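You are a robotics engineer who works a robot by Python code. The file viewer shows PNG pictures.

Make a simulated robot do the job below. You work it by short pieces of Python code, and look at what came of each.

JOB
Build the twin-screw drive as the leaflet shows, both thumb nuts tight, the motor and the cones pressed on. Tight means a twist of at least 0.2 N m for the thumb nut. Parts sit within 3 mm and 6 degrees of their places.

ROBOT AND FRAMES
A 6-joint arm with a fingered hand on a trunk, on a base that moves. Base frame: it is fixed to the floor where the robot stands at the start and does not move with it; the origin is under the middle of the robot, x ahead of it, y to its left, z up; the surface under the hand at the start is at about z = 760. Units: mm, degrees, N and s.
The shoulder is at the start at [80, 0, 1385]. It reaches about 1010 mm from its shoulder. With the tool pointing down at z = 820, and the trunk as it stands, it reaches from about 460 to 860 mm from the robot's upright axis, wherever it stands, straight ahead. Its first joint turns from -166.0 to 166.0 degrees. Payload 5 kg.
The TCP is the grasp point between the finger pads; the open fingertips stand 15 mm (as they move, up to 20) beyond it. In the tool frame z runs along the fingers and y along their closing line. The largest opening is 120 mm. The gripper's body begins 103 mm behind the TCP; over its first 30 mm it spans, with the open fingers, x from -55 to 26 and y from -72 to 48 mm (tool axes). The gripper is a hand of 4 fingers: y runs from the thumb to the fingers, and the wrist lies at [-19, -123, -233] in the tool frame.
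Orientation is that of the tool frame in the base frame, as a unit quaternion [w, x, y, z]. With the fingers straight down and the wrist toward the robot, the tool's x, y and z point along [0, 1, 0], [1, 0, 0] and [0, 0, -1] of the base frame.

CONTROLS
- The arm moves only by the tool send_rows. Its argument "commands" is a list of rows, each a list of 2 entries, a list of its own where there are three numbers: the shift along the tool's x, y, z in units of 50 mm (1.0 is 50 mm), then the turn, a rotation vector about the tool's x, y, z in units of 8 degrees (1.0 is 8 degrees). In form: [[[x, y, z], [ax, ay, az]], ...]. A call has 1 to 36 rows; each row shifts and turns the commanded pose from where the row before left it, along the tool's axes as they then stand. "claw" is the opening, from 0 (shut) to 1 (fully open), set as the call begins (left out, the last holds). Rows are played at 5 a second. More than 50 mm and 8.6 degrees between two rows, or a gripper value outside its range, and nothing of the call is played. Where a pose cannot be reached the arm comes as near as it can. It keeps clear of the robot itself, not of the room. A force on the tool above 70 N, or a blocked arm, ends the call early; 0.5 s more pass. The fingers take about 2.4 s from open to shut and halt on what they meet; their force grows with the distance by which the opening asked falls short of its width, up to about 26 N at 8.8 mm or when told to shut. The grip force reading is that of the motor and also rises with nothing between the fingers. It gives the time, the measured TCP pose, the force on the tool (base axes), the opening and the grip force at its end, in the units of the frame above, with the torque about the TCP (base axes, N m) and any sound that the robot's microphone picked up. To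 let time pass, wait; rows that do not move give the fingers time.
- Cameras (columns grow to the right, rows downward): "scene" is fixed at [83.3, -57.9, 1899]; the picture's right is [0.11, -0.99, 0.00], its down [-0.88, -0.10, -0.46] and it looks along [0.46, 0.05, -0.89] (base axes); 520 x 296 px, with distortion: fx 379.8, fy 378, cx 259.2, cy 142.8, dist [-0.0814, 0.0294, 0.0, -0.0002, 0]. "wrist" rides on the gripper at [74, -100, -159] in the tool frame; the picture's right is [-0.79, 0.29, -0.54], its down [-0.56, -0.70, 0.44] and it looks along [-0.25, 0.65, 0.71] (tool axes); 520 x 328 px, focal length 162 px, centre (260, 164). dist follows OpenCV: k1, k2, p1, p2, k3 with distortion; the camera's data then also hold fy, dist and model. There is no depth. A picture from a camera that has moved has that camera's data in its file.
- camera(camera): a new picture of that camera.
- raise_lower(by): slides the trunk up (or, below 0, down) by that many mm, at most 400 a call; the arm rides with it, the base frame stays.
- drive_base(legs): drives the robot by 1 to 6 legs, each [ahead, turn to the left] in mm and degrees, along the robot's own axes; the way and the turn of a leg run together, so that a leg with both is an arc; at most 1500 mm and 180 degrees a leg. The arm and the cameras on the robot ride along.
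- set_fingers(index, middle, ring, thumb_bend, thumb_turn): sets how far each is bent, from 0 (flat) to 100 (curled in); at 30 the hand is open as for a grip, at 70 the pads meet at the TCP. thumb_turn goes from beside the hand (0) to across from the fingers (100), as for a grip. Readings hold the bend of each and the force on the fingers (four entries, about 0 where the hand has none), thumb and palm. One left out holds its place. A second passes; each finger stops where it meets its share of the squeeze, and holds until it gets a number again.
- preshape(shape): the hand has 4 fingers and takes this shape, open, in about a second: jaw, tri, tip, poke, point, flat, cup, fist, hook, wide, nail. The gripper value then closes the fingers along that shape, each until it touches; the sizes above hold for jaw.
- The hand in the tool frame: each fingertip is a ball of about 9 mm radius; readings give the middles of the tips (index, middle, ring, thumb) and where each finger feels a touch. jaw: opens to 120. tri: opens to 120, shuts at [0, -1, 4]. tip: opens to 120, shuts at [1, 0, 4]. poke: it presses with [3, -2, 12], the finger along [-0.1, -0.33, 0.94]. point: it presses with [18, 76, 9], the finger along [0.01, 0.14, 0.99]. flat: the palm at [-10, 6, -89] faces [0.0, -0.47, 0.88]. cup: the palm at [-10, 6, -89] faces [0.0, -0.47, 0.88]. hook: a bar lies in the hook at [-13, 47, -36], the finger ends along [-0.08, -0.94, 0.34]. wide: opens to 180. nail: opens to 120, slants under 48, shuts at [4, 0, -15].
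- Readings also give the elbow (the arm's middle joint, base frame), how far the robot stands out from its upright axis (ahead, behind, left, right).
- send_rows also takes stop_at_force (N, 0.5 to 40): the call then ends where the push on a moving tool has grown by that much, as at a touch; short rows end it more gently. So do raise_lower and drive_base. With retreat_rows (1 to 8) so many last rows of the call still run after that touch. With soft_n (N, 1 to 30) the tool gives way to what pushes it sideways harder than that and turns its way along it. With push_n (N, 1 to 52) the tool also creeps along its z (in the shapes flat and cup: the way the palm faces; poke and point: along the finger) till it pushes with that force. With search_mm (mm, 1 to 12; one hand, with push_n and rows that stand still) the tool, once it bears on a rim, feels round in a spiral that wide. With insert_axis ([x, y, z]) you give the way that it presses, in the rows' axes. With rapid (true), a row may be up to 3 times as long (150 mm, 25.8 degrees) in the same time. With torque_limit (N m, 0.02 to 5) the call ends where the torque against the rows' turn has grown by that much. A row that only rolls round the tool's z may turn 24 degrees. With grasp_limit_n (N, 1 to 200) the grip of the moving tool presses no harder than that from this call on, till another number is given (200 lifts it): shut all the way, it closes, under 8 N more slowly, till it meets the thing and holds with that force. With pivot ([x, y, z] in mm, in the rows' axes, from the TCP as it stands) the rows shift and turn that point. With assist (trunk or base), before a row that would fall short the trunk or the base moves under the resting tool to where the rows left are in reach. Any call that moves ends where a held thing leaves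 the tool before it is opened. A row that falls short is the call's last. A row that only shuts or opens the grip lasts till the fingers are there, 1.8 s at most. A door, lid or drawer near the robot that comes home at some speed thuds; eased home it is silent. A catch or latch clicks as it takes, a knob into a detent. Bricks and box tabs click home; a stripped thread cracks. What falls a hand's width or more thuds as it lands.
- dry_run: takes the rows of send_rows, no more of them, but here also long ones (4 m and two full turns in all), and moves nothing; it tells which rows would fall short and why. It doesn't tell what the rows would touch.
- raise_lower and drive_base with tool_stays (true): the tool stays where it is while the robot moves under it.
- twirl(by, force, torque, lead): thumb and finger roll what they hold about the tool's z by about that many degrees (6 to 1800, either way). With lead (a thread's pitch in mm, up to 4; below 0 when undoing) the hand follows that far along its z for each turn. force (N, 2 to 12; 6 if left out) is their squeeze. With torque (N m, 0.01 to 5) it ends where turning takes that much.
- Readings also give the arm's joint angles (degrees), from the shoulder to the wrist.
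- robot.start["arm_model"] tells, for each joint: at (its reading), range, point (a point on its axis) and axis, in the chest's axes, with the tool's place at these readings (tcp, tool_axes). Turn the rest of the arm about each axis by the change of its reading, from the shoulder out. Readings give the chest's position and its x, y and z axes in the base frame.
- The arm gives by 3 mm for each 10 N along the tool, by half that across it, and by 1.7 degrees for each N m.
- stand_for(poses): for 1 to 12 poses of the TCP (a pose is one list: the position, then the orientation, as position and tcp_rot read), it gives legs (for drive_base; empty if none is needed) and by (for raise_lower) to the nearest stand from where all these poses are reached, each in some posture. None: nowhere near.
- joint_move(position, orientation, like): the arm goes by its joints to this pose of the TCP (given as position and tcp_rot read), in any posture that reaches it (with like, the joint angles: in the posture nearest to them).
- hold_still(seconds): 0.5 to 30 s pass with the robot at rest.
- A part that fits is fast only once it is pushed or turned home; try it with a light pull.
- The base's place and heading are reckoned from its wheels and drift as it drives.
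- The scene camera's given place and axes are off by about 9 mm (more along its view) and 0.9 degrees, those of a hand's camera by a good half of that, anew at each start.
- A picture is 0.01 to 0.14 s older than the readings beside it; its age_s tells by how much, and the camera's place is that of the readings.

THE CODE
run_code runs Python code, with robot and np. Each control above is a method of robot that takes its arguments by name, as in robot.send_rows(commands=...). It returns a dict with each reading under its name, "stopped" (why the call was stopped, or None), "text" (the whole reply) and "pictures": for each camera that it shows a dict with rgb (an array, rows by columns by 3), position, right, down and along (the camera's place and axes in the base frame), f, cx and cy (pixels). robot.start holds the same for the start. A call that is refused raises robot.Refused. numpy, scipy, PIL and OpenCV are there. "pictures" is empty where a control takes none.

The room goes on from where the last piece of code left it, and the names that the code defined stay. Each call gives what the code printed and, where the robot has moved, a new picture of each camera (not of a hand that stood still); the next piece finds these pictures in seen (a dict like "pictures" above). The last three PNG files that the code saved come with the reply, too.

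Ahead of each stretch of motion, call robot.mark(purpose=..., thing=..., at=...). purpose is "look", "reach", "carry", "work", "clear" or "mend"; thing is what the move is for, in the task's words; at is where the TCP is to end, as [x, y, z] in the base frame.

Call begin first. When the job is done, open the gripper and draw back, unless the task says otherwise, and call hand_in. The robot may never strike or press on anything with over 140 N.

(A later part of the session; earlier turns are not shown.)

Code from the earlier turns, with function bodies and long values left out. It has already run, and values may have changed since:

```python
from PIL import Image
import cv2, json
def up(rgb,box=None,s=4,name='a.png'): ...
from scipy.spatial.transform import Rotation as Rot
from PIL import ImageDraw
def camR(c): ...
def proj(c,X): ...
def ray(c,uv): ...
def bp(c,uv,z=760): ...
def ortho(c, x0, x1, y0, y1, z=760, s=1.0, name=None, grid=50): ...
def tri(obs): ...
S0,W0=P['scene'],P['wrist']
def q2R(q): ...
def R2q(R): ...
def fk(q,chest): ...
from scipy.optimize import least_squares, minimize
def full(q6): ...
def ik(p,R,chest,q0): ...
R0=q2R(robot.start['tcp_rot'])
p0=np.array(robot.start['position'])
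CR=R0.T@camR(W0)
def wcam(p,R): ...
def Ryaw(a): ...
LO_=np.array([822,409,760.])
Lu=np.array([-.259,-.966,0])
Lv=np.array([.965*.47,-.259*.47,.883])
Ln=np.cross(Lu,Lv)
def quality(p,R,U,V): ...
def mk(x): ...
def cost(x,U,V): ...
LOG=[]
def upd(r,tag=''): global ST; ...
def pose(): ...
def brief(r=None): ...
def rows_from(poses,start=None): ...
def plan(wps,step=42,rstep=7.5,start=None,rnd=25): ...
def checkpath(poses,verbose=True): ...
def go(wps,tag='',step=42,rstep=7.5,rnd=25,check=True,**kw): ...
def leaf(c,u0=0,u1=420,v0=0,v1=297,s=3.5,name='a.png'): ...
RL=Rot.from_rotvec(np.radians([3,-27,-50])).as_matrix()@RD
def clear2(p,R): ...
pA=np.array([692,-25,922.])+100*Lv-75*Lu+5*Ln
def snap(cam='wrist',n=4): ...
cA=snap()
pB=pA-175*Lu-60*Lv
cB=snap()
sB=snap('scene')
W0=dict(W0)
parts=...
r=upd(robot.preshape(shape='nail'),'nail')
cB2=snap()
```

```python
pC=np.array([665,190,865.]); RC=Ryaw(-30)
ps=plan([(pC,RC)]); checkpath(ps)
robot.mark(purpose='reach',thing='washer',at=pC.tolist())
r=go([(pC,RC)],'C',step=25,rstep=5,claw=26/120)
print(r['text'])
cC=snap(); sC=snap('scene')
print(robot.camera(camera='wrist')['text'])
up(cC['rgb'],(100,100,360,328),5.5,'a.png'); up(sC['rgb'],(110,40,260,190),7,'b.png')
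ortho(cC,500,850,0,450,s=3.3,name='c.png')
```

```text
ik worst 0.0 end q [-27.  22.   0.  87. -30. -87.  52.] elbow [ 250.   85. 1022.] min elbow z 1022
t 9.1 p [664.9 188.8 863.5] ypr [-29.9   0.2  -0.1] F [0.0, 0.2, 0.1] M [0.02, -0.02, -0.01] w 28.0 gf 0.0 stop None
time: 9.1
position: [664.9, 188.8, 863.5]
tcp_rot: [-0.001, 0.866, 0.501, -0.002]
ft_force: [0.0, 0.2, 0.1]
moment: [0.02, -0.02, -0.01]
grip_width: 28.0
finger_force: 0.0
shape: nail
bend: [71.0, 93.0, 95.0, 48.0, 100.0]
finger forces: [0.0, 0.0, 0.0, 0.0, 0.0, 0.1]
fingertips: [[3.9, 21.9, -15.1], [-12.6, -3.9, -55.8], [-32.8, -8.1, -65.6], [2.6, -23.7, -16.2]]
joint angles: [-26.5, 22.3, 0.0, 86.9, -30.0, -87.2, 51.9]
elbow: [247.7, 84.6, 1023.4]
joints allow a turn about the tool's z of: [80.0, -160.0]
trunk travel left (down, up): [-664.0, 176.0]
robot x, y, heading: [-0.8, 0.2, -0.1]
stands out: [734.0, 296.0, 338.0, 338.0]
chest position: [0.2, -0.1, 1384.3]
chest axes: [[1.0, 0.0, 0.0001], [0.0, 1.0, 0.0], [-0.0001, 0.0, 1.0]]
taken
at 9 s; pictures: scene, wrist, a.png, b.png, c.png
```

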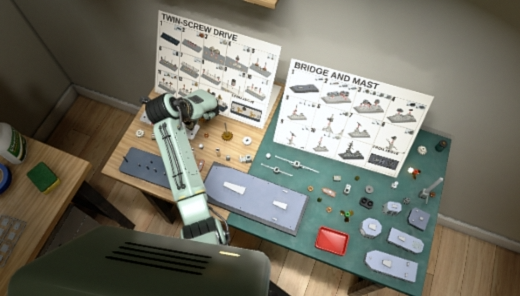

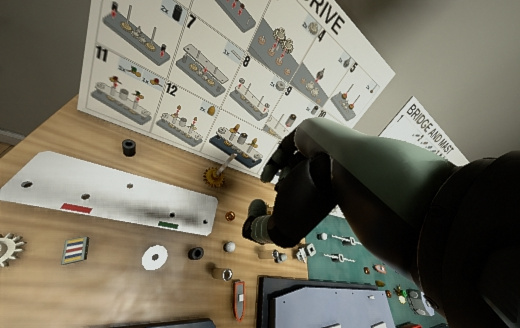

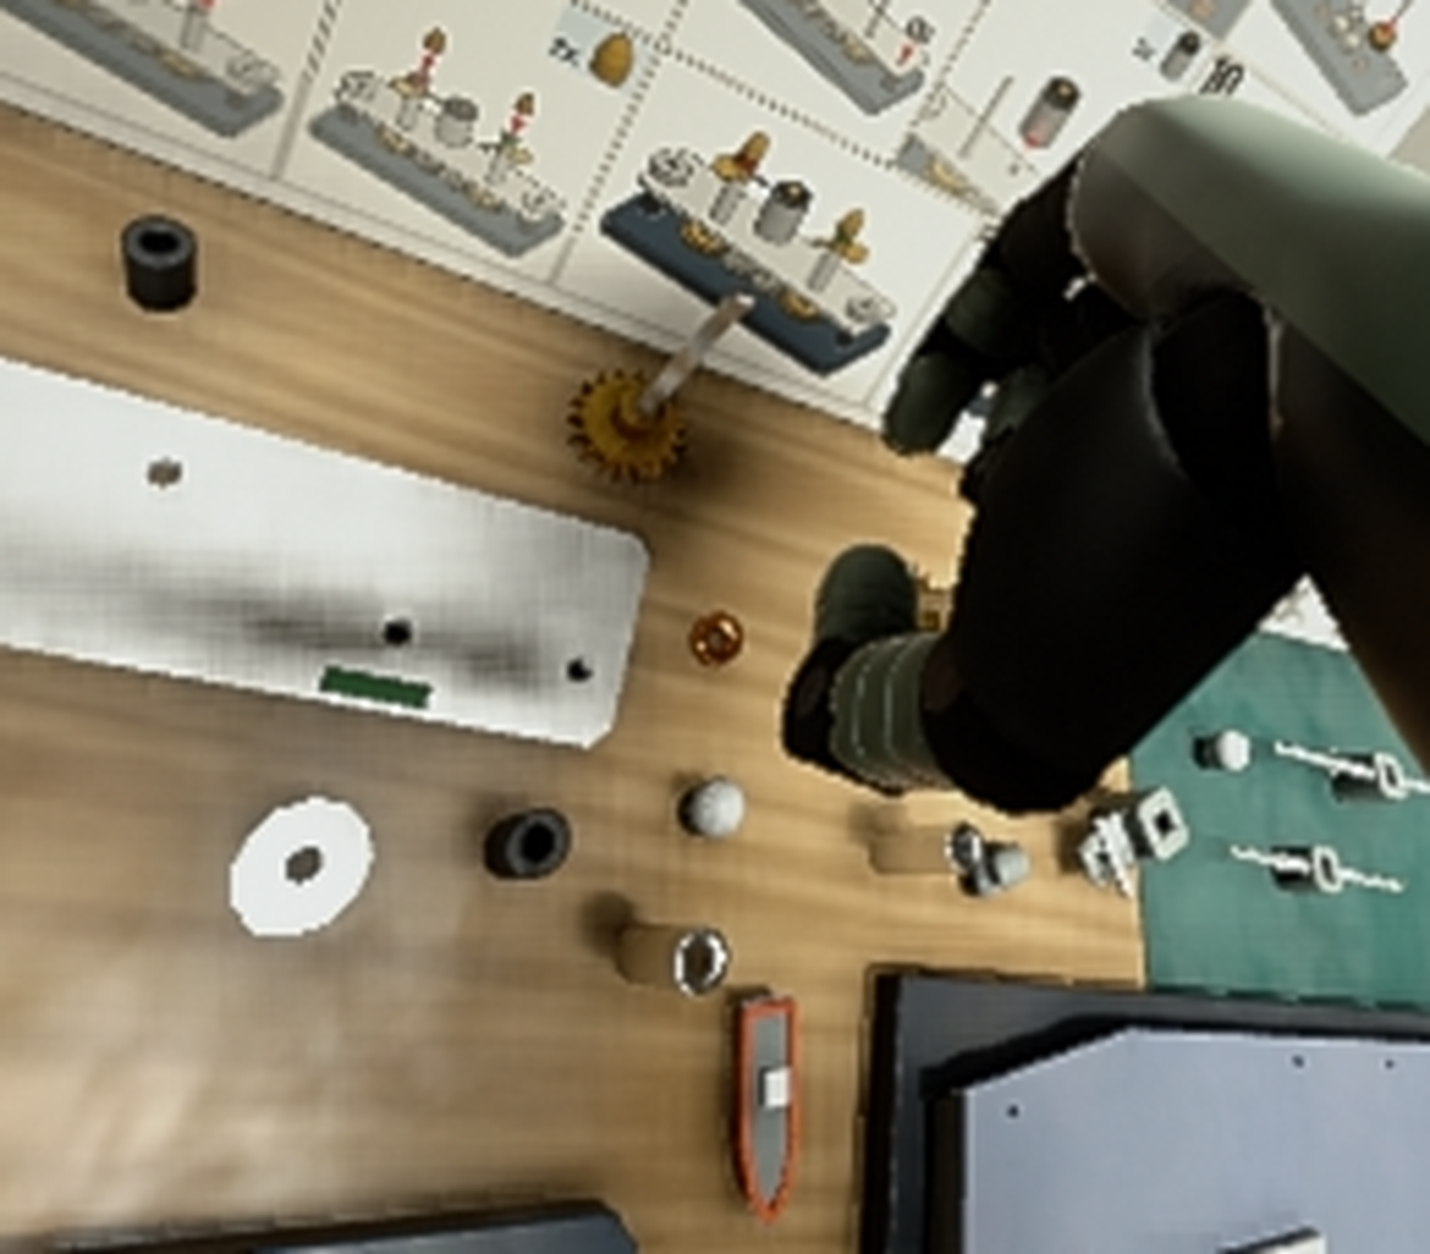

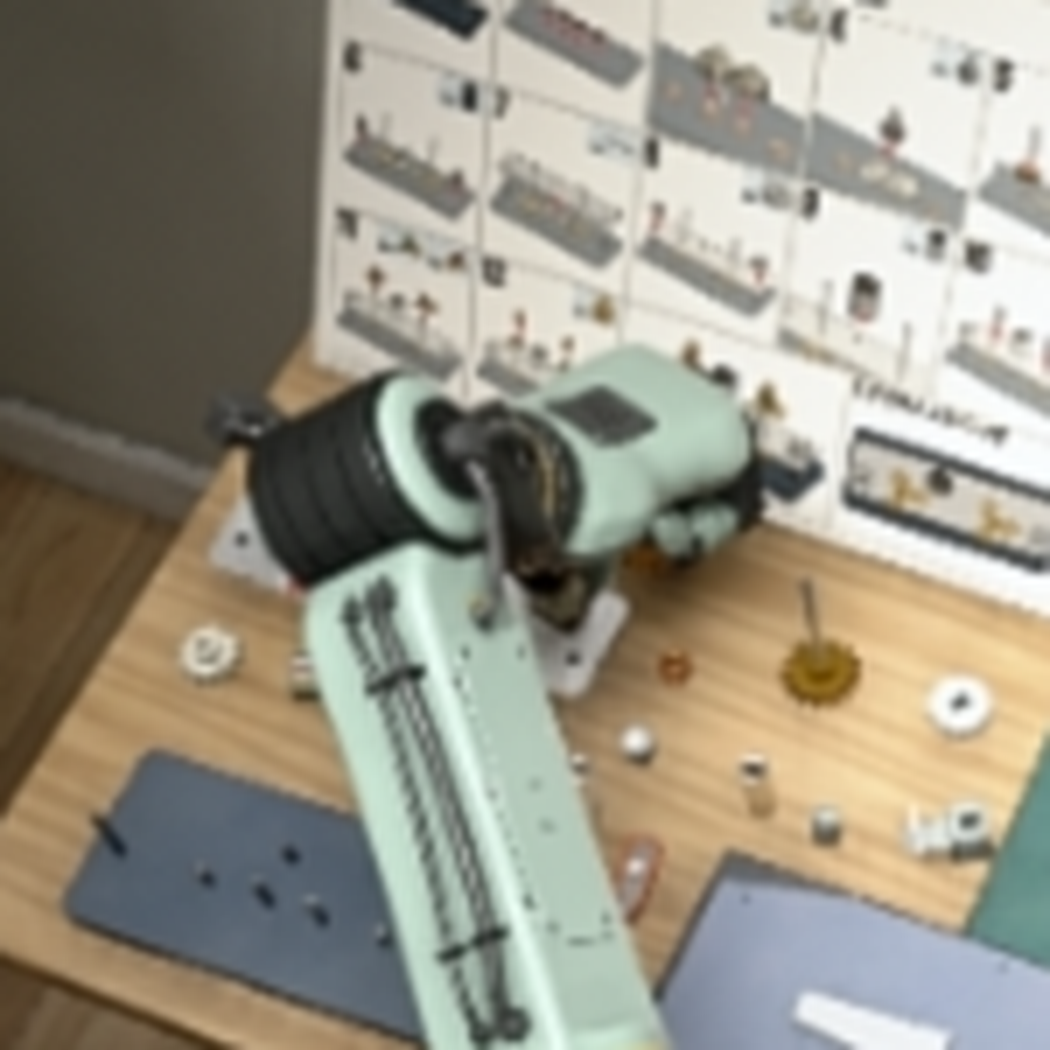

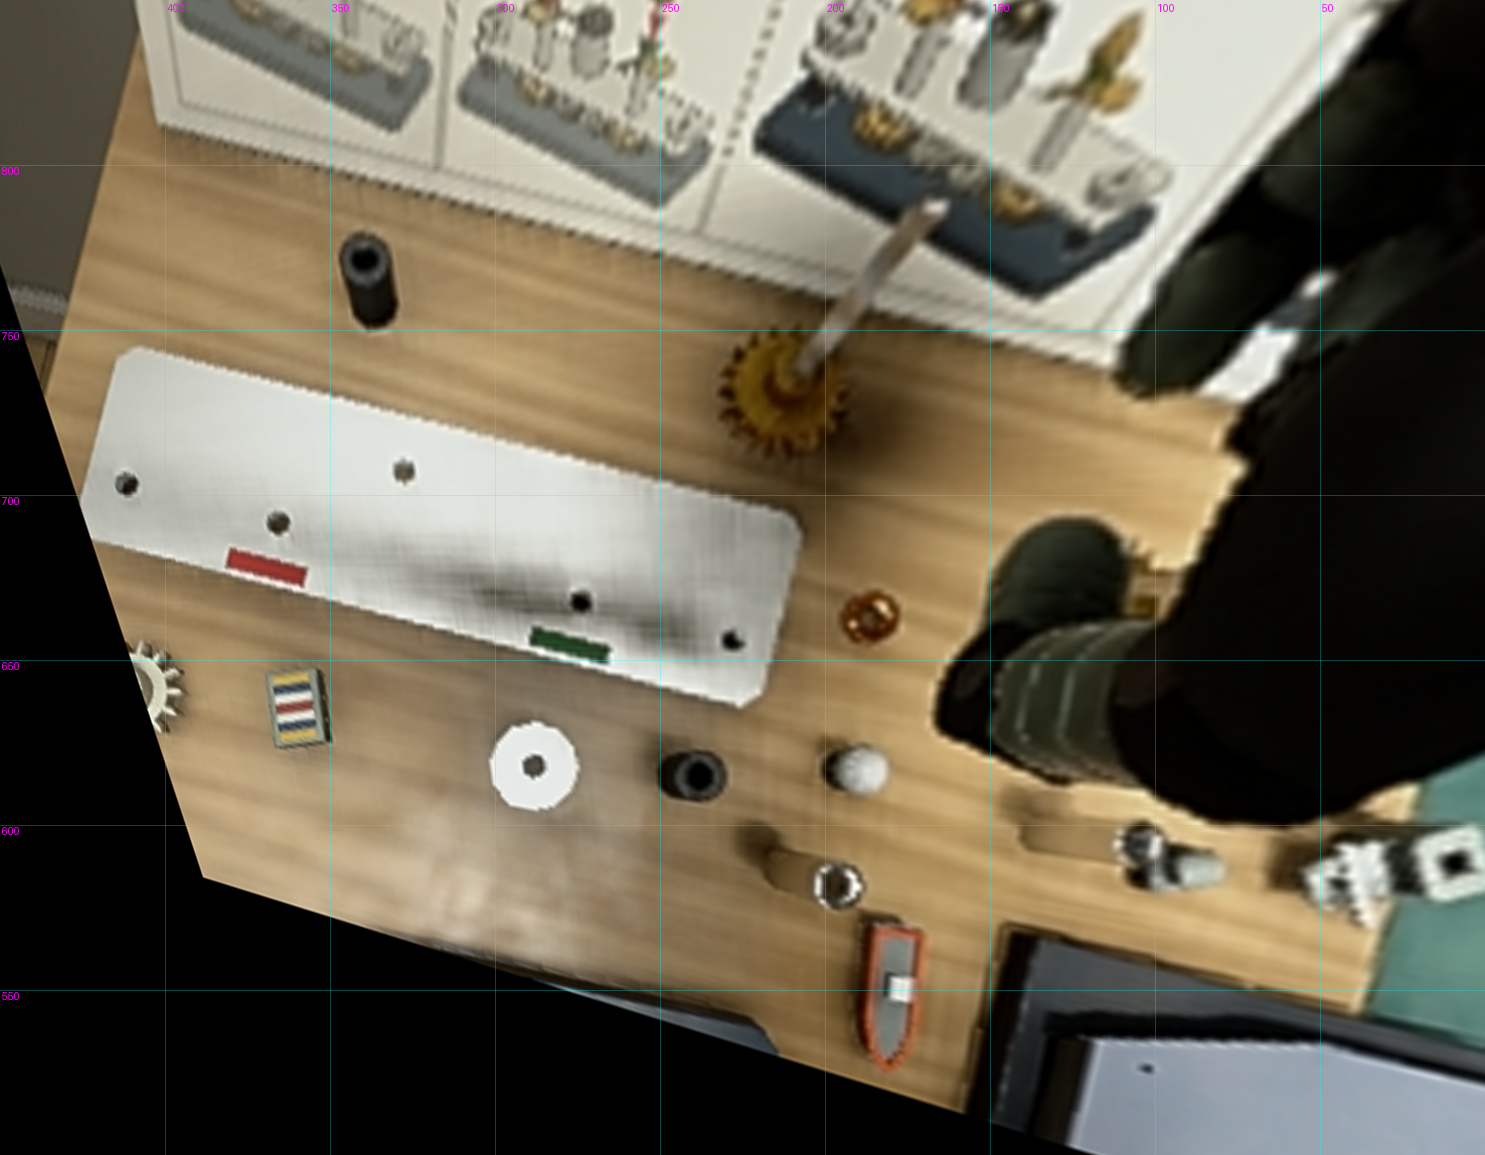

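```python
ims=[ortho(c,620,830,60,280,s=2.6) for c in (W0,cB,cB2,cC,S0,sB,sC,snap('scene'))]
I=Image.new('RGB',(ims[0].width*4,ims[0].height*2))
for i,m in enumerate(ims): I.paste(m,((i%4)*m.width,(i//4)*m.height))
I.resize((I.width*3//4,I.height*3//4),Image.LANCZOS).save('a.png')
c=snap(); up(c['rgb'],(170,120,300,250),9,'b.png')
print(LOG[-1][1]['text'])
```

```text
time: 9.1
position: [664.9, 188.8, 863.5]
tcp_rot: [-0.001, 0.866, 0.501, -0.002]
ft_force: [0.0, 0.2, 0.1]
moment: [0.02, -0.02, -0.01]
grip_width: 28.0
finger_force: 0.0
shape: nail
bend: [71.0, 93.0, 95.0, 48.0, 100.0]
finger forces: [0.0, 0.0, 0.0, 0.0, 0.0, 0.1]
fingertips: [[3.9, 21.9, -15.1], [-12.6, -3.9, -55.8], [-32.8, -8.1, -65.6], [2.6, -23.7, -16.2]]
joint angles: [-26.5, 22.3, 0.0, 86.9, -30.0, -87.2, 51.9]
elbow: [247.7, 84.6, 1023.4]
joints allow a turn about the tool's z of: [80.0, -160.0]
trunk travel left (down, up): [-664.0, 176.0]
robot x, y, heading: [-0.8, 0.2, -0.1]
stands out: [734.0, 296.0, 338.0, 338.0]
chest position: [0.2, -0.1, 1384.3]
chest axes: [[1.0, 0.0, 0.0001], [0.0, 1.0, 0.0], [-0.0001, 0.0, 1.0]]
at 9 s; pictures: a.png, b.png
```

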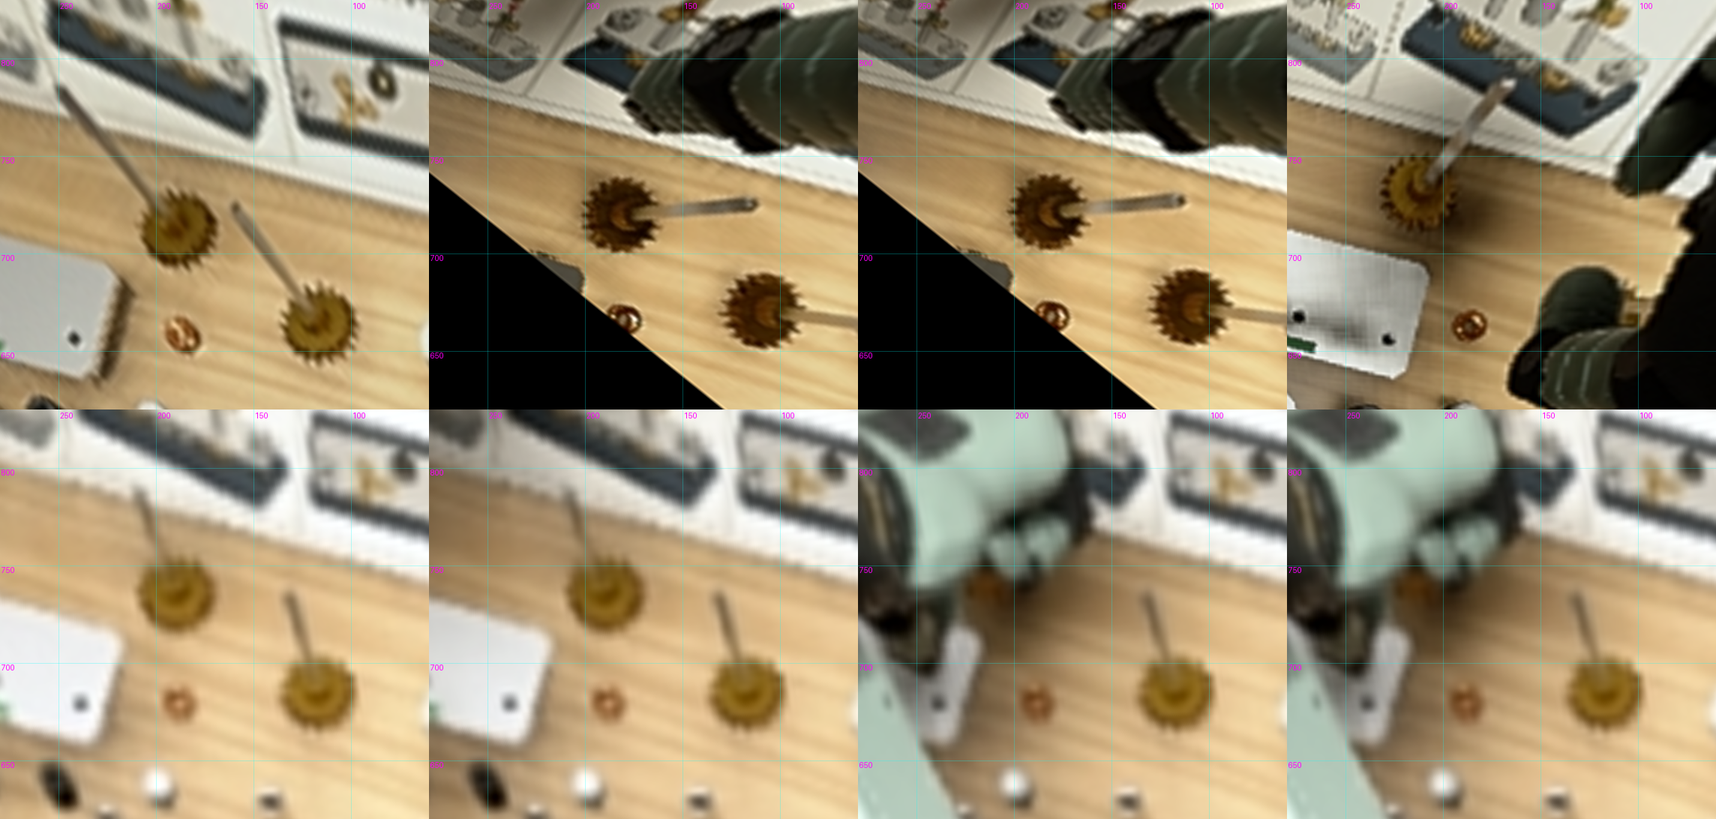

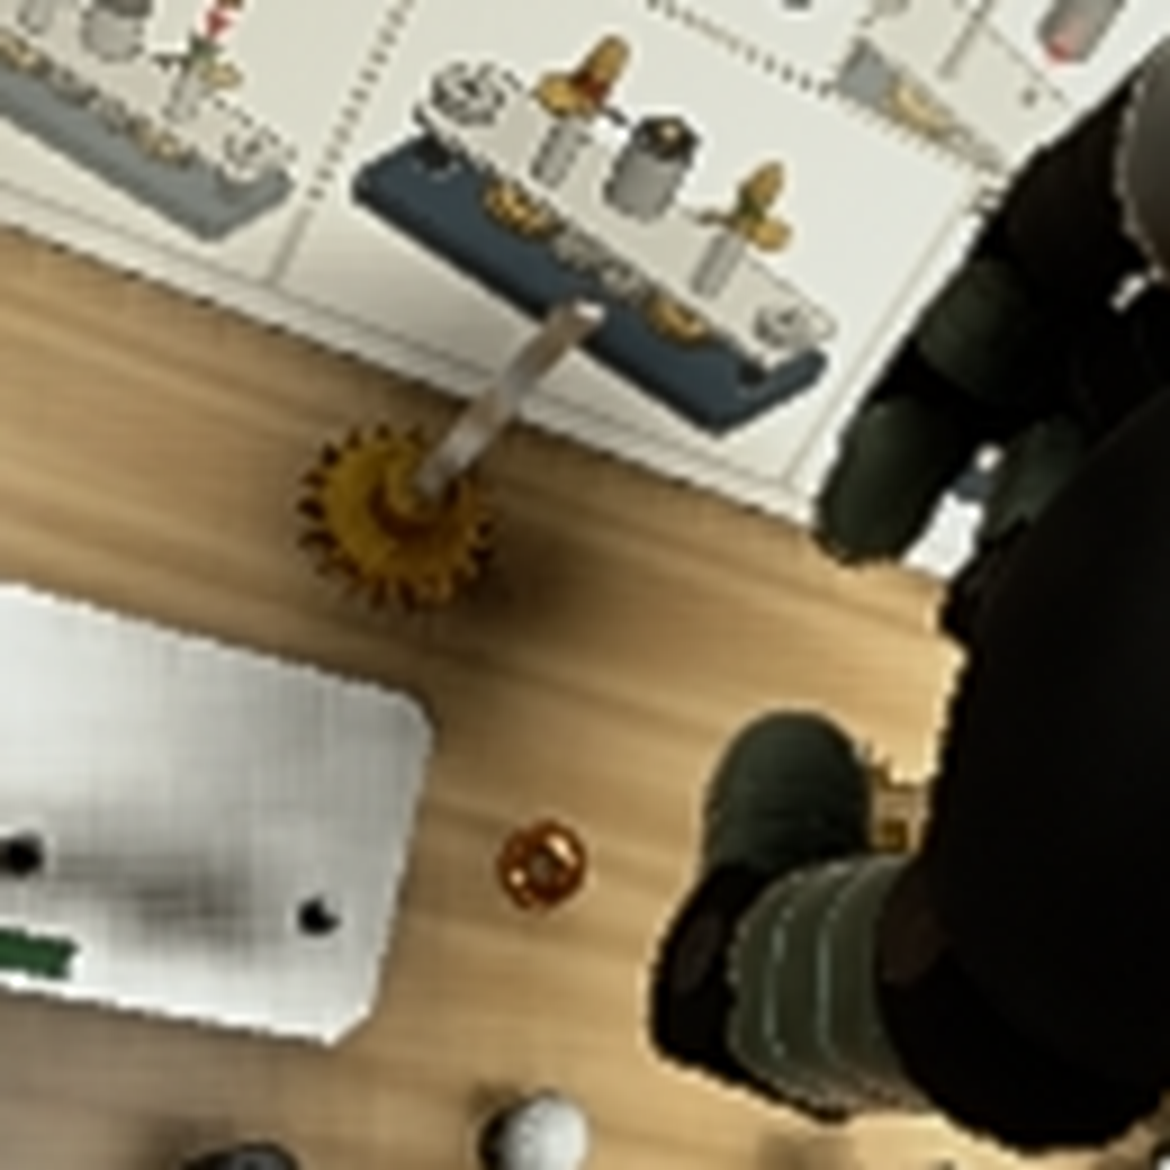

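```python
def gray(c): 
    if 'g' not in c: c['g']=np.asarray(c['rgb'],np.float32).mean(2)
    return c['g']
hmC=np.zeros((328,520),np.uint8)
cv2.fillPoly(hmC,[np.array([(225,270),(232,200),(255,190),(255,158),(272,132),(305,112),(380,130),(450,160),(520,150),(520,328),(470,328),(415,280),(360,245),(335,212),(300,250),(265,250),(250,270)])],1)
def patch(c,X,e1,e2,half,res=.5):
    t=np.arange(-half,half+res/2,res); A,B=np.meshgrid(t,t)
    u=proj(c,X+A[...,None]*e1+B[...,None]*e2).astype(np.float32)
    return cv2.remap(gray(c),u[...,0]-.5,u[...,1]-.5,cv2.INTER_CUBIC,borderMode=cv2.BORDER_REPLICATE),u
def visible(c,X,e1,e2,half):
    _,u=patch(c,X,e1,e2,half,half/2)
    u=u.reshape(-1,2)
    if (u<1).any() or (u[:,0]>518).any() or (u[:,1]>326).any(): return 0
    if 'dist' not in c and hmC[u[:,1].astype(int),u[:,0].astype(int)].any(): return 0
    a=proj(c,X); J=np.stack([proj(c,X+e1)-a,proj(c,X+e2)-a],-1)
    return np.linalg.svd(J,compute_uv=False)[1]
def track(views,X,e1,e2,half=12,srch=12,minres=.25,thr=.75,res=.5):
    vis={k:visible(c,X,e1,e2,half+2) for k,c in views.items()}
    ks=[k for k in vis if vis[k]>minres]
    if len(ks)<2: return {}
    k0=max(ks,key=lambda k:vis[k]); out={k0:proj(views[k0],X)}
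    T0,_=patch(views[k0],X,e1,e2,half,res)
    for k in ks:
        if k==k0: continue
        sg=.45/vis[k]/res
        T=cv2.GaussianBlur(T0,(0,0),sg); I,_=patch(views[k],X,e1,e2,half+srch,res); I=cv2.GaussianBlur(I,(0,0),sg*.6)
        M=cv2.matchTemplate(I,T,cv2.TM_CCOEFF_NORMED); j,i=np.unravel_index(M.argmax(),M.shape)
        if M[j,i]<thr or min(i,j)==0 or max(i,j)==M.shape[0]-1: continue
        di=.5*(M[j,i-1]-M[j,i+1])/(M[j,i-1]-2*M[j,i]+M[j,i+1]); dj=.5*(M[j-1,i]-M[j+1,i])/(M[j-1,i]-2*M[j,i]+M[j+1,i])
        out[k]=proj(views[k],X+e1*((i+di)*res-srch)+e2*((j+dj)*res-srch))
    return out if len(out)>1 else {}
V=dict(W0=W0,A=cA,B=cB,C=cC)
ex,ey,ez=np.eye(3)
TR=[]
for u in range(25,420,28):
    for v in range(30,290,26):
        X=LO_+u*Lu+v*Lv
        T,_=patch(cC if u<150 and v<150 else (cA if u>170 and v>80 else cB),X,Lu,Lv,10)
        ev=cv2.cornerMinEigenVal(cv2.GaussianBlur(T,(0,0),2),25)[20,20]
        t=track(V,X,Lu,Lv,half=16,srch=12,thr=.8)
        if t and ev>1: TR.append(('leaf',t))
print(len(TR))
seeds=[(703,412,765),(692,366,765),(707,328,765),(668,274,765),(656,228,765),(678,369,765),(655,277,765),(663,186,763)]
for s in seeds:
    X=bp(cC,proj(cC,np.array([s[0],s[1],760.])),s[2]); t=track(V,X,ex,ey,half=12,srch=12,thr=.6); print(s,{k:v.round(1) for k,v in t.items()})
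    if t: TR.append(('top',t))
for s in [(560,-61,770),(590,-124,772),(510,-172,763),(447,-233,763),(475,70,780),(435,-85,780),(540,140,780),(655,50,765)]:
    X=bp(W0,proj(W0,np.array([s[0],s[1],760.])),s[2]); t=track(V,X,ex,ey,half=12,srch=14,thr=.6,minres=.15); print(s,{k:v.round(1) for k,v in t.items()})
    if t: TR.append(('misc',t))
def corr(c,x,dp=np.zeros(3),dr=np.zeros(3)):
    # x: mount shift (tool), mount turn (tool, deg), focal scale
    raw=c.get('raw',c); Rt=camR(raw)@CR.T
    M=Rot.from_rotvec(np.radians(dr)).as_matrix()@Rt
    pos=.5*(raw['position']-Rt@CT0+c['tp'])+dp
    Rc=M@Rot.from_rotvec(np.radians(x[3:6])).as_matrix()@CR
    o=dict(c); o.update(position=pos+M@(CT0+x[:3]),right=Rc[:,0],down=Rc[:,1],along=Rc[:,2],f=161.6*(1+x[6]/100),raw=raw,tcp=pos,Rt=M)
    return o
CT0=np.array([74.4,-100.5,-158.])
def BA(V,TR,x0=np.zeros(7),sp=.4,sr=.08,su=.25,verbose=True):
    ks=list(V); nv=len(ks)
    idx={k:np.array([i for i,(n,t) in enumerate(TR) if k in t],int) for k in ks}
    uv={k:np.array([TR[i][1][k] for i in idx[k]]).reshape(-1,2) for k in ks}
    def solve(z):
        cs={k:corr(V[k],z[:7],z[7+6*i:10+6*i],z[10+6*i:13+6*i]) for i,k in enumerate(ks)}
        A=np.zeros((len(TR),3,3)); b=np.zeros((len(TR),3))
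        for k in ks:
            c=cs[k]; d=np.c_[(uv[k]-[c['cx'],c['cy']])/c['f'],np.ones(len(uv[k]))]@camR(c).T; d/=np.linalg.norm(d,axis=1)[:,None]
            M=(np.eye(3)-d[:,:,None]*d[:,None,:])*Wt[k][:,None,None]; A[idx[k]]+=M; b[idx[k]]+=M@c['position']
        X=np.linalg.solve(A,b[...,None])[...,0]
        return cs,X
    Wt={k:np.ones(len(idx[k])) for k in ks}
    z=np.r_[x0,np.zeros(6*nv)]
    cs,X=solve(z); Wt={k:1e5/np.sum((X[idx[k]]-cs[k]['position'])**2,1) for k in ks}
    def f(z):
        cs,X=solve(z); e=np.concatenate([(proj(cs[k],X[idx[k]])-uv[k]).ravel()/su for k in ks])
        e=np.sign(e)*np.sqrt(4*np.log1p(e*e/4))
        pv=z[7:].reshape(-1,6)
        return np.r_[e,z[:3]/4,z[3:6]/.5,z[6]/.3,(pv[:,:3]/sp).ravel(),(pv[:,3:]/sr).ravel()]
    s=least_squares(f,z,diff_step=None,x_scale=1.0); cs,X=solve(s.x)
    cov=np.linalg.inv(s.jac.T@s.jac)
    if verbose:
        print('mount',s.x[:7].round(2),'+-',np.sqrt(np.diag(cov))[:7].round(2))
        for i,k in enumerate(ks): print(k,len(idx[k]),'med',np.median(np.linalg.norm(proj(cs[k],X[idx[k]])-uv[k],axis=1)).round(2) if len(idx[k]) else '',s.x[7+6*i:13+6*i].round(2))
    return s.x[:7],cs,X
MX,CS,X=BA(V,TR)
for (n,t),x in zip(TR,X):
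    if n!='leaf': print(n,x.round(1),list(t))
XL=np.array([x for (n,t),x in zip(TR,X) if n=='leaf']); print(np.percentile((XL-LO_)@Ln,[5,25,50,75,95]))
```

```text
82
(703, 412, 765) {}
(692, 366, 765) {'C': array([ 85.3, 196.2]), 'W0': array([46.3, 63.6])}
(707, 328, 765) {'C': array([129.5, 186.1]), 'W0': array([69.9, 72.8])}
(668, 274, 765) {'C': array([172.3, 214.7]), 'W0': array([77.3, 93.4])}
(656, 228, 765) {'C': array([205.3, 221.8]), 'W0': array([ 91.9, 108. ])}
(678, 369, 765) {'C': array([ 77.3, 208.4]), 'W0': array([37.7, 64.4])}
(655, 277, 765) {'C': array([168.9, 224.6]), 'W0': array([70.6, 95.2])}
(663, 186, 763) {}
(560, -61, 770) {'W0': array([180.6, 203. ]), 'C': array([341.5, 258.2])}
(590, -124, 772) {'W0': array([208.1, 205.1]), 'C': array([352.4, 240.7])}
(510, -172, 763) {}
(447, -233, 763) {}
(475, 70, 780) {}
(435, -85, 780) {}
(540, 140, 780) {'C': array([277.3, 303.6]), 'W0': array([ 93.9, 167.4])}
(655, 50, 765) {}
mount [-3.01 -4.84 -3.8   0.08 -0.08  0.54 -0.02] +- [2.23 1.16 2.01 0.14 0.1  0.13 0.23]
W0 82 med 0.07 [-0.03 -0.08 -0.06 -0.07  0.04  0.06]
A 47 med 0.05 [ 0.36 -0.06  0.1   0.   -0.01 -0.04]
B 30 med 0.04 [-0.46 -0.16 -0.35 -0.04  0.05  0.04]
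C 67 med 0.05 [ 0.12  0.3   0.3   0.09 -0.1  -0.09]
top [685.  362.5 773. ] ['C', 'W0']
top [699.1 325.6 772.6] ['C', 'W0']
top [660.9 273.6 772.5] ['C', 'W0']
top [648.6 229.1 772.4] ['C', 'W0']
top [671.3 365.5 773.3] ['C', 'W0']
top [648.4 276.5 771.5] ['C', 'W0']
misc [551.  -66.5 775.6] ['W0', 'C']
misc [ 578.3 -127.6  779.4] ['W0', 'C']
misc [526.3 122.5 774.3] ['C', 'W0']
[-1.30888342  0.69891075  3.27333209  5.4238858   6.79809338]
at 9 s; pictures: none, as the robot has not moved
```

```python
def draw(c,box,s,circles=(),pts=(),lines=(),name=None,gamma=1.0):
    rgb=255*(np.clip(np.asarray(c['rgb'],float),0,255)/255)**gamma
    M=np.array([[1/s,0,box[0]+.5/s-.5],[0,1/s,box[1]+.5/s-.5]])
    im=cv2.warpAffine(rgb.astype(np.float32),M,(int((box[2]-box[0])*s),int((box[3]-box[1])*s)),flags=cv2.INTER_CUBIC|cv2.WARP_INVERSE_MAP)
    I=Image.fromarray(np.clip(im,0,255).astype(np.uint8)); d=ImageDraw.Draw(I,'RGBA')
    T=lambda X:[tuple(v) for v in ((proj(c,np.atleast_2d(X))-box[:2])*s)]
    a=np.linspace(0,2*np.pi,49)
    for ci in circles:
        X,r=np.array(ci[0],float),ci[1]; n=ci[2] if len(ci)>2 and ci[2] is not None else ez; col=ci[3] if len(ci)>3 else (0,255,255,200)
        if isinstance(n,str): n=X-c['position']
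        n=n/np.linalg.norm(n); e1=np.cross(n,[1,.01,0]); e1/=np.linalg.norm(e1); e2=np.cross(n,e1)
        d.line(T(X+r*(np.cos(a)[:,None]*e1+np.sin(a)[:,None]*e2)),fill=col)
    for X in pts:
        (u,v),=T(np.array(X,float)); d.line([(u-5,v),(u+5,v)],fill=(255,0,255,255)); d.line([(u,v-5),(u,v+5)],fill=(255,0,255,255))
    for L in lines: d.line(T(np.array(L,float)),fill=(0,255,0,200))
    st=10 if s>4 else 20
    for u in range(int(np.ceil(box[0]/st))*st,int(box[2]),st): d.line([((u-box[0])*s,0),((u-box[0])*s,6)],fill=(255,0,0,255)); d.text(((u-box[0])*s+2,5),str(u),fill=(255,0,0,255))
    for v in range(int(np.ceil(box[1]/st))*st,int(box[3]),st): d.line([(0,(v-box[1])*s),(6,(v-box[1])*s)],fill=(255,0,0,255)); d.text((8,(v-box[1])*s-4),str(v),fill=(255,0,0,255))
    if name: I.save(name)
    return I
def tipc(c): return [(c['tcp']+c['Rt']@t,9,'v') for t in c['tips'][[0,3]]]
def sheet(ims,name,cols=None):
    cols=cols or len(ims); w=max(m.width for m in ims); h=max(m.height for m in ims)
    I=Image.new('RGB',(w*cols,h*int(np.ceil(len(ims)/cols))))
    for i,m in enumerate(ims): I.paste(m,((i%cols)*w,(i//cols)*h))
    I.save(name)
c=CS['C']; b=corr(cB2,MX)
sheet([draw(c,(230,140,310,230),9,tipc(c),gamma=.5),draw(b,(240,130,320,220),9,tipc(b),gamma=.5)],'a.png')
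sheet([draw(CS['W0'],(100,75,160,150),9),draw(CS['B'],(225,255,325,328),9)],'b.png')
```

```text
at 9 s; pictures: a.png, b.png
```

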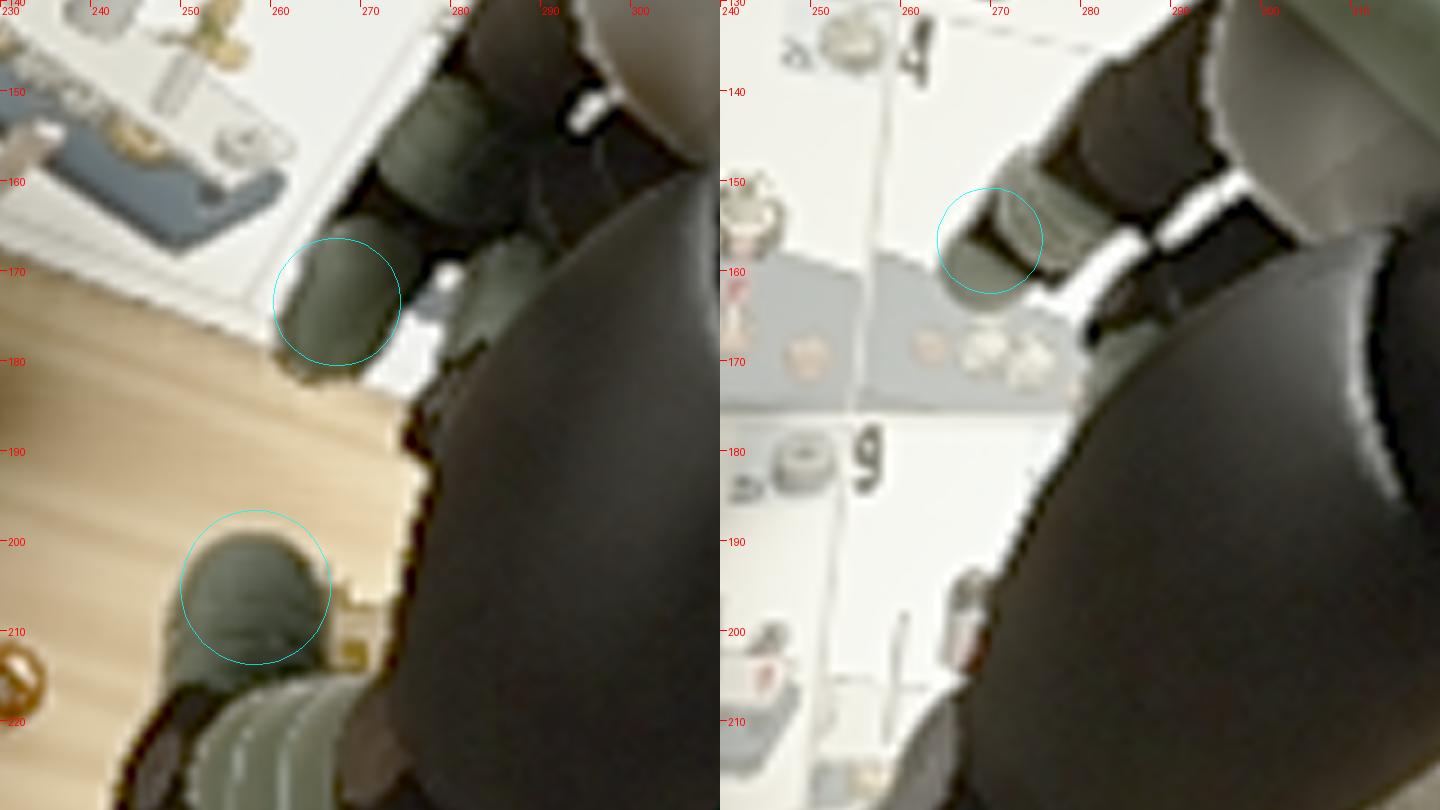

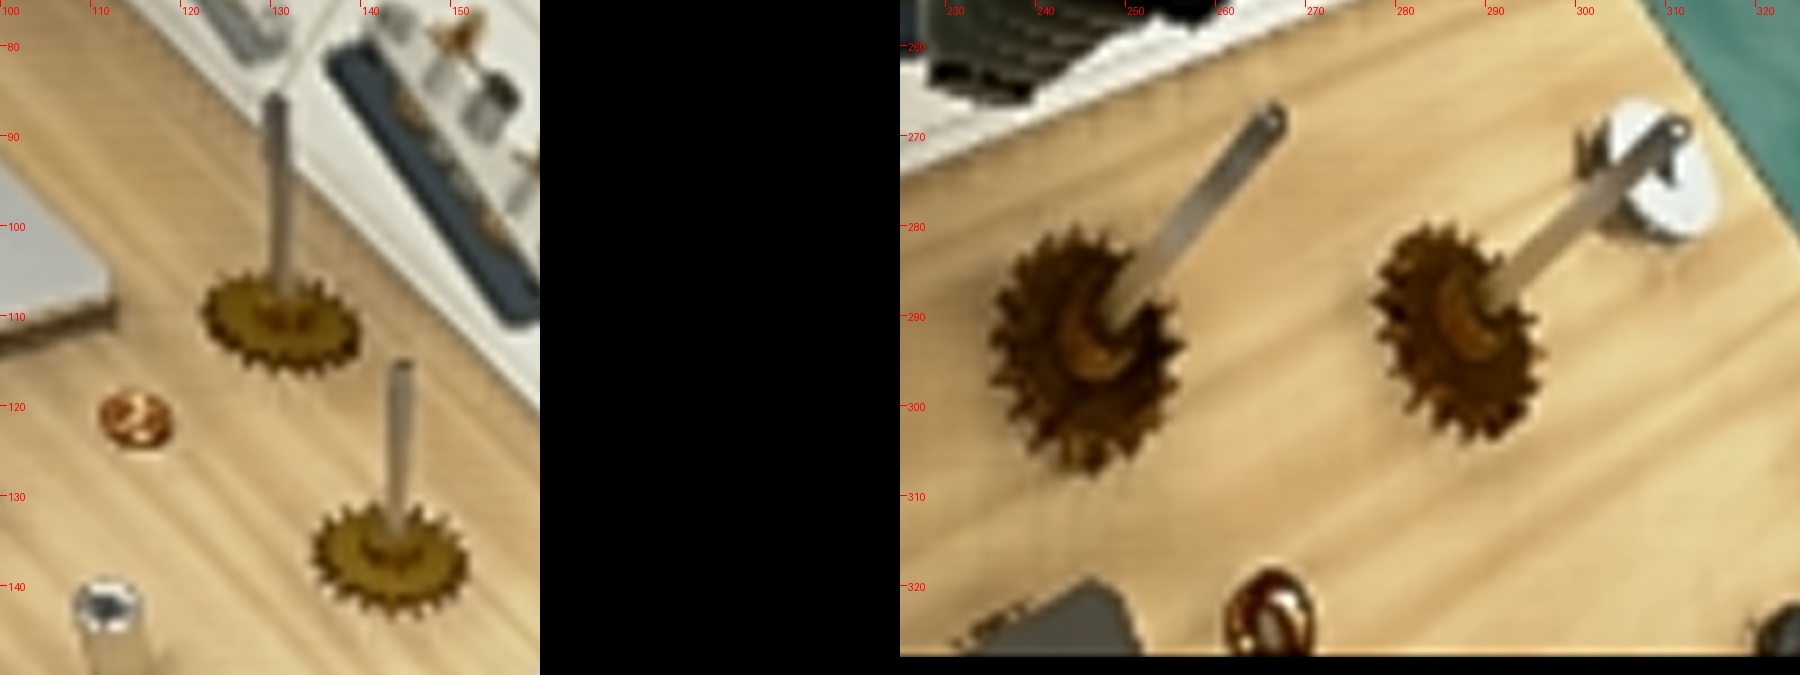

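```python
TIPOBS=[(np.array([0.7,68.5,2.8]),(269.3,158.8)),(np.array([3.9,21.9,-15.1]),(266.4,175.6)),(np.array([2.6,-23.7,-16.2]),(257.2,207.3))]
def toolcam(x):
    Rc=Rot.from_rotvec(np.radians(x[3:6])).as_matrix()@CR
    return dict(position=CT0+x[:3],right=Rc[:,0],down=Rc[:,1],along=Rc[:,2],f=161.6*(1+x[6]/100),cx=260.,cy=164.)
def BA(V,TR,x0=np.zeros(7),sp=.4,sr=.08,su=.25,verbose=True,stip=.6):
    ks=list(V); nv=len(ks)
    idx={k:np.array([i for i,(n,t) in enumerate(TR) if k in t],int) for k in ks}
    uv={k:np.array([TR[i][1][k] for i in idx[k]]).reshape(-1,2) for k in ks}
    def solve(z):
        cs={k:corr(V[k],z[:7],z[7+6*i:10+6*i],z[10+6*i:13+6*i]) for i,k in enumerate(ks)}
        A=np.zeros((len(TR),3,3)); b=np.zeros((len(TR),3))
        for k in ks:
            c=cs[k]; d=np.c_[(uv[k]-[c['cx'],c['cy']])/c['f'],np.ones(len(uv[k]))]@camR(c).T; d/=np.linalg.norm(d,axis=1)[:,None]
            M=(np.eye(3)-d[:,:,None]*d[:,None,:])*Wt[k][:,None,None]; A[idx[k]]+=M; b[idx[k]]+=M@c['position']
        X=np.linalg.solve(A,b[...,None])[...,0]
        return cs,X
    Wt={k:np.ones(len(idx[k])) for k in ks}
    z=np.r_[x0,np.zeros(6*nv)]
    cs,X=solve(z); Wt={k:1e5/np.sum((X[idx[k]]-cs[k]['position'])**2,1) for k in ks}
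    def f(z):
        cs,X=solve(z); e=np.concatenate([(proj(cs[k],X[idx[k]])-uv[k]).ravel()/su for k in ks])
        e=np.sign(e)*np.sqrt(4*np.log1p(e*e/4))
        pv=z[7:].reshape(-1,6); tc=toolcam(z[:7])
        et=np.concatenate([(proj(tc,a)-b)/stip for a,b in TIPOBS])
        return np.r_[e,et,z[:3]/4,z[3:6]/.5,z[6]/.3,(pv[:,:3]/sp).ravel(),(pv[:,3:]/sr).ravel()]
    s=least_squares(f,z); cs,X=solve(s.x)
    cov=np.linalg.inv(s.jac.T@s.jac)
    if verbose:
        print('mount',s.x[:7].round(2),'+-',np.sqrt(np.diag(cov))[:7].round(2))
        print('tips',[(proj(toolcam(s.x[:7]),a)-b).round(1) for a,b in TIPOBS])
        for i,k in enumerate(ks): print(k,len(idx[k]),'med',np.median(np.linalg.norm(proj(cs[k],X[idx[k]])-uv[k],axis=1)).round(2) if len(idx[k]) else '',s.x[7+6*i:13+6*i].round(2))
    return s.x[:7],cs,X
n0=len(TR)
TR+= [('w1',dict(W0=(115.0,121.6),B=(266.1,324.2),C=(230.1,216.0))),('sh1top',dict(W0=(130.5,86.0),B=(266.2,268.3))),('sh1g',dict(W0=(131.3,110.9),B=(245.6,293.9))),('sh2top',dict(W0=(144.6,115.6),B=(311.3,269.3))),('sh2g',dict(W0=(143.4,137.1),B=(287.0,291.8)))]
# wood grain and mat edge on the table
MX,CS,X=BA(V,TR,MX)
for (n,t),x in zip(TR,X):
    if n!='leaf': print(n,x.round(1),list(t))
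c=CS['C']; print('sh1 now',bp(c,(214.2,177.2),766),bp(c,(235,154.5),853))
for s in [(700,60),(640,130),(740,270),(700,160),(600,300),(580,250)]:
    t=track(CS,np.array([*s,760.]),ex,ey,half=18,srch=8,thr=.6); 
    if t: print(s,tri([(CS[k],u) for k,u in t.items()]),list(t))
```

```text
mount [-1.82 -4.03 -6.39 -0.02 -0.05  0.59 -0.02] +- [0.79 0.96 1.11 0.11 0.09 0.09 0.23]
tips [array([-0. , -0.3]), array([ 0.3, -0.1]), array([ 0.5, -0.2])]
W0 87 med 0.07 [-0.11 -0.08 -0.21 -0.11  0.07  0.06]
A 47 med 0.04 [ 0.54  0.14  0.06  0.01 -0.01 -0.03]
B 35 med 0.05 [-0.1  -0.22 -0.33 -0.05  0.03  0.03]
C 68 med 0.05 [-0.32  0.16  0.47  0.09 -0.12 -0.09]
top [686.1 362.6 776.6] ['C', 'W0']
top [700.2 325.8 776.3] ['C', 'W0']
top [662. 274. 776.] ['C', 'W0']
top [649.8 229.7 775.9] ['C', 'W0']
top [672.5 365.6 776.9] ['C', 'W0']
top [649.6 276.9 775. ] ['C', 'W0']
misc [552.1 -65.4 778.9] ['W0', 'C']
misc [ 579.4 -126.4  782.8] ['W0', 'C']
misc [527.6 123.3 777.5] ['C', 'W0']
w1 [658.7 183.4 762.3] ['W0', 'B', 'C']
sh1top [712.2 185.1 850.4] ['W0', 'B']
sh1g [711.4 185.1 762.7] ['W0', 'B']
sh2top [662.3 112.7 850.4] ['W0', 'B']
sh2g [662.1 112.6 762.6] ['W0', 'B']
sh1 now [726.93015034 210.57087663 766.        ] [725.31051966 210.90114147 853.        ]
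(700, 160) (array([699.55306268, 162.24608651, 762.91136191]), [array([-0.  ,  0.39]), array([ 0.22, -0.07])]) ['B', 'W0']
at 9 s; pictures: none, as the robot has not moved
```

```python
tc=toolcam(MX)
def bpx(uv,x):
    d=ray(tc,uv); return (tc['position']+d*(x-tc['position'][0])/d[0]).round(1)
for n,uv,x in [('thumb tip',(257.2,207.3),2.6),('thumb IP pivot outer',(247,226),11),('thumb IP c',(254,229),2.6),('thumb MCP',(283,229),3),('idx tip',(266.4,175.6),3.9),('idx DIP',(274,163),4),('idx PIP',(285,148),5),('idx MCP',(305,135),8),('mid PIP',(283,173),-13),('ring',(281,189),-34)]:
    print(n,bpx(uv,x))
W=CS['W0']; C=CS['C']
print('dome',tri([(W,(93.5,127.6)),(C,(230.5,246.8))]))
print('sleeve1 top',tri([(W,(67.5,122.6)),(C,(227.3,274.6))]))
print('sleeve2 top',tri([(W,(111.8,142.6)),(C,(275.5,254))]))
print('spacer2 top',tri([(W,(68,111.2)),(C,(197.8,253.2))]))
print('spacer1 top',tri([(W,(88.2,60.6)),(C,(128.6,144))]))
print('nut1 top',tri([(W,(47.8,99.8)),(C,(155,257.3))]))
sheet([draw(W,(35,85,135,165),8),draw(C,(135,200,290,300),6)],'a.png')
w1=np.array([658.7,183.4,760])
draw(C,(215,200,245,230),25,[(w1,8),(w1+[0,0,5],8),(w1+[0,0,5],3.5)],name='b.png')
```

```text
thumb tip [  2.6 -23.6 -15.2]
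thumb IP pivot outer [ 11.  -50.7 -24.7]
thumb IP c [  2.6 -49.6 -23.6]
thumb MCP [  3.  -57.1 -69.2]
idx tip [  3.9  22.1 -14.4]
idx DIP [  4.   38.6 -24.5]
idx PIP [  5.   52.8 -43.7]
idx MCP [  8.   40.2 -82.7]
mid PIP [-13.   33.4 -24.3]
ring [-34.   32.6   4.6]
dome (array([610.95660039, 191.28089612, 772.75906243]), [array([ 0.23, -0.06]), array([-0.1,  0.3])])
sleeve1 top (array([580.4031689 , 209.65361201, 799.14757653]), [array([ 0.19, -0.02]), array([-0.07,  0.23])])
sleeve2 top (array([590.2377938 , 129.40300104, 799.65423959]), [array([ 0.31, -0.11]), array([-0.1 ,  0.43])])
spacer2 top (array([609.91090724, 241.53194985, 782.24635275]), [array([ 0.22, -0.03]), array([-0.1 ,  0.27])])
spacer1 top (array([758.55670638, 335.6698469 , 782.88580287]), [array([ 0.04, -0.01]), array([ 0.02, -0.01])])
nut1 top (array([613.61710811, 288.27886148, 772.04378994]), [array([0.03, 0.01]), array([ 0.04, -0.02])])
at 9 s; pictures: a.png, b.png
```

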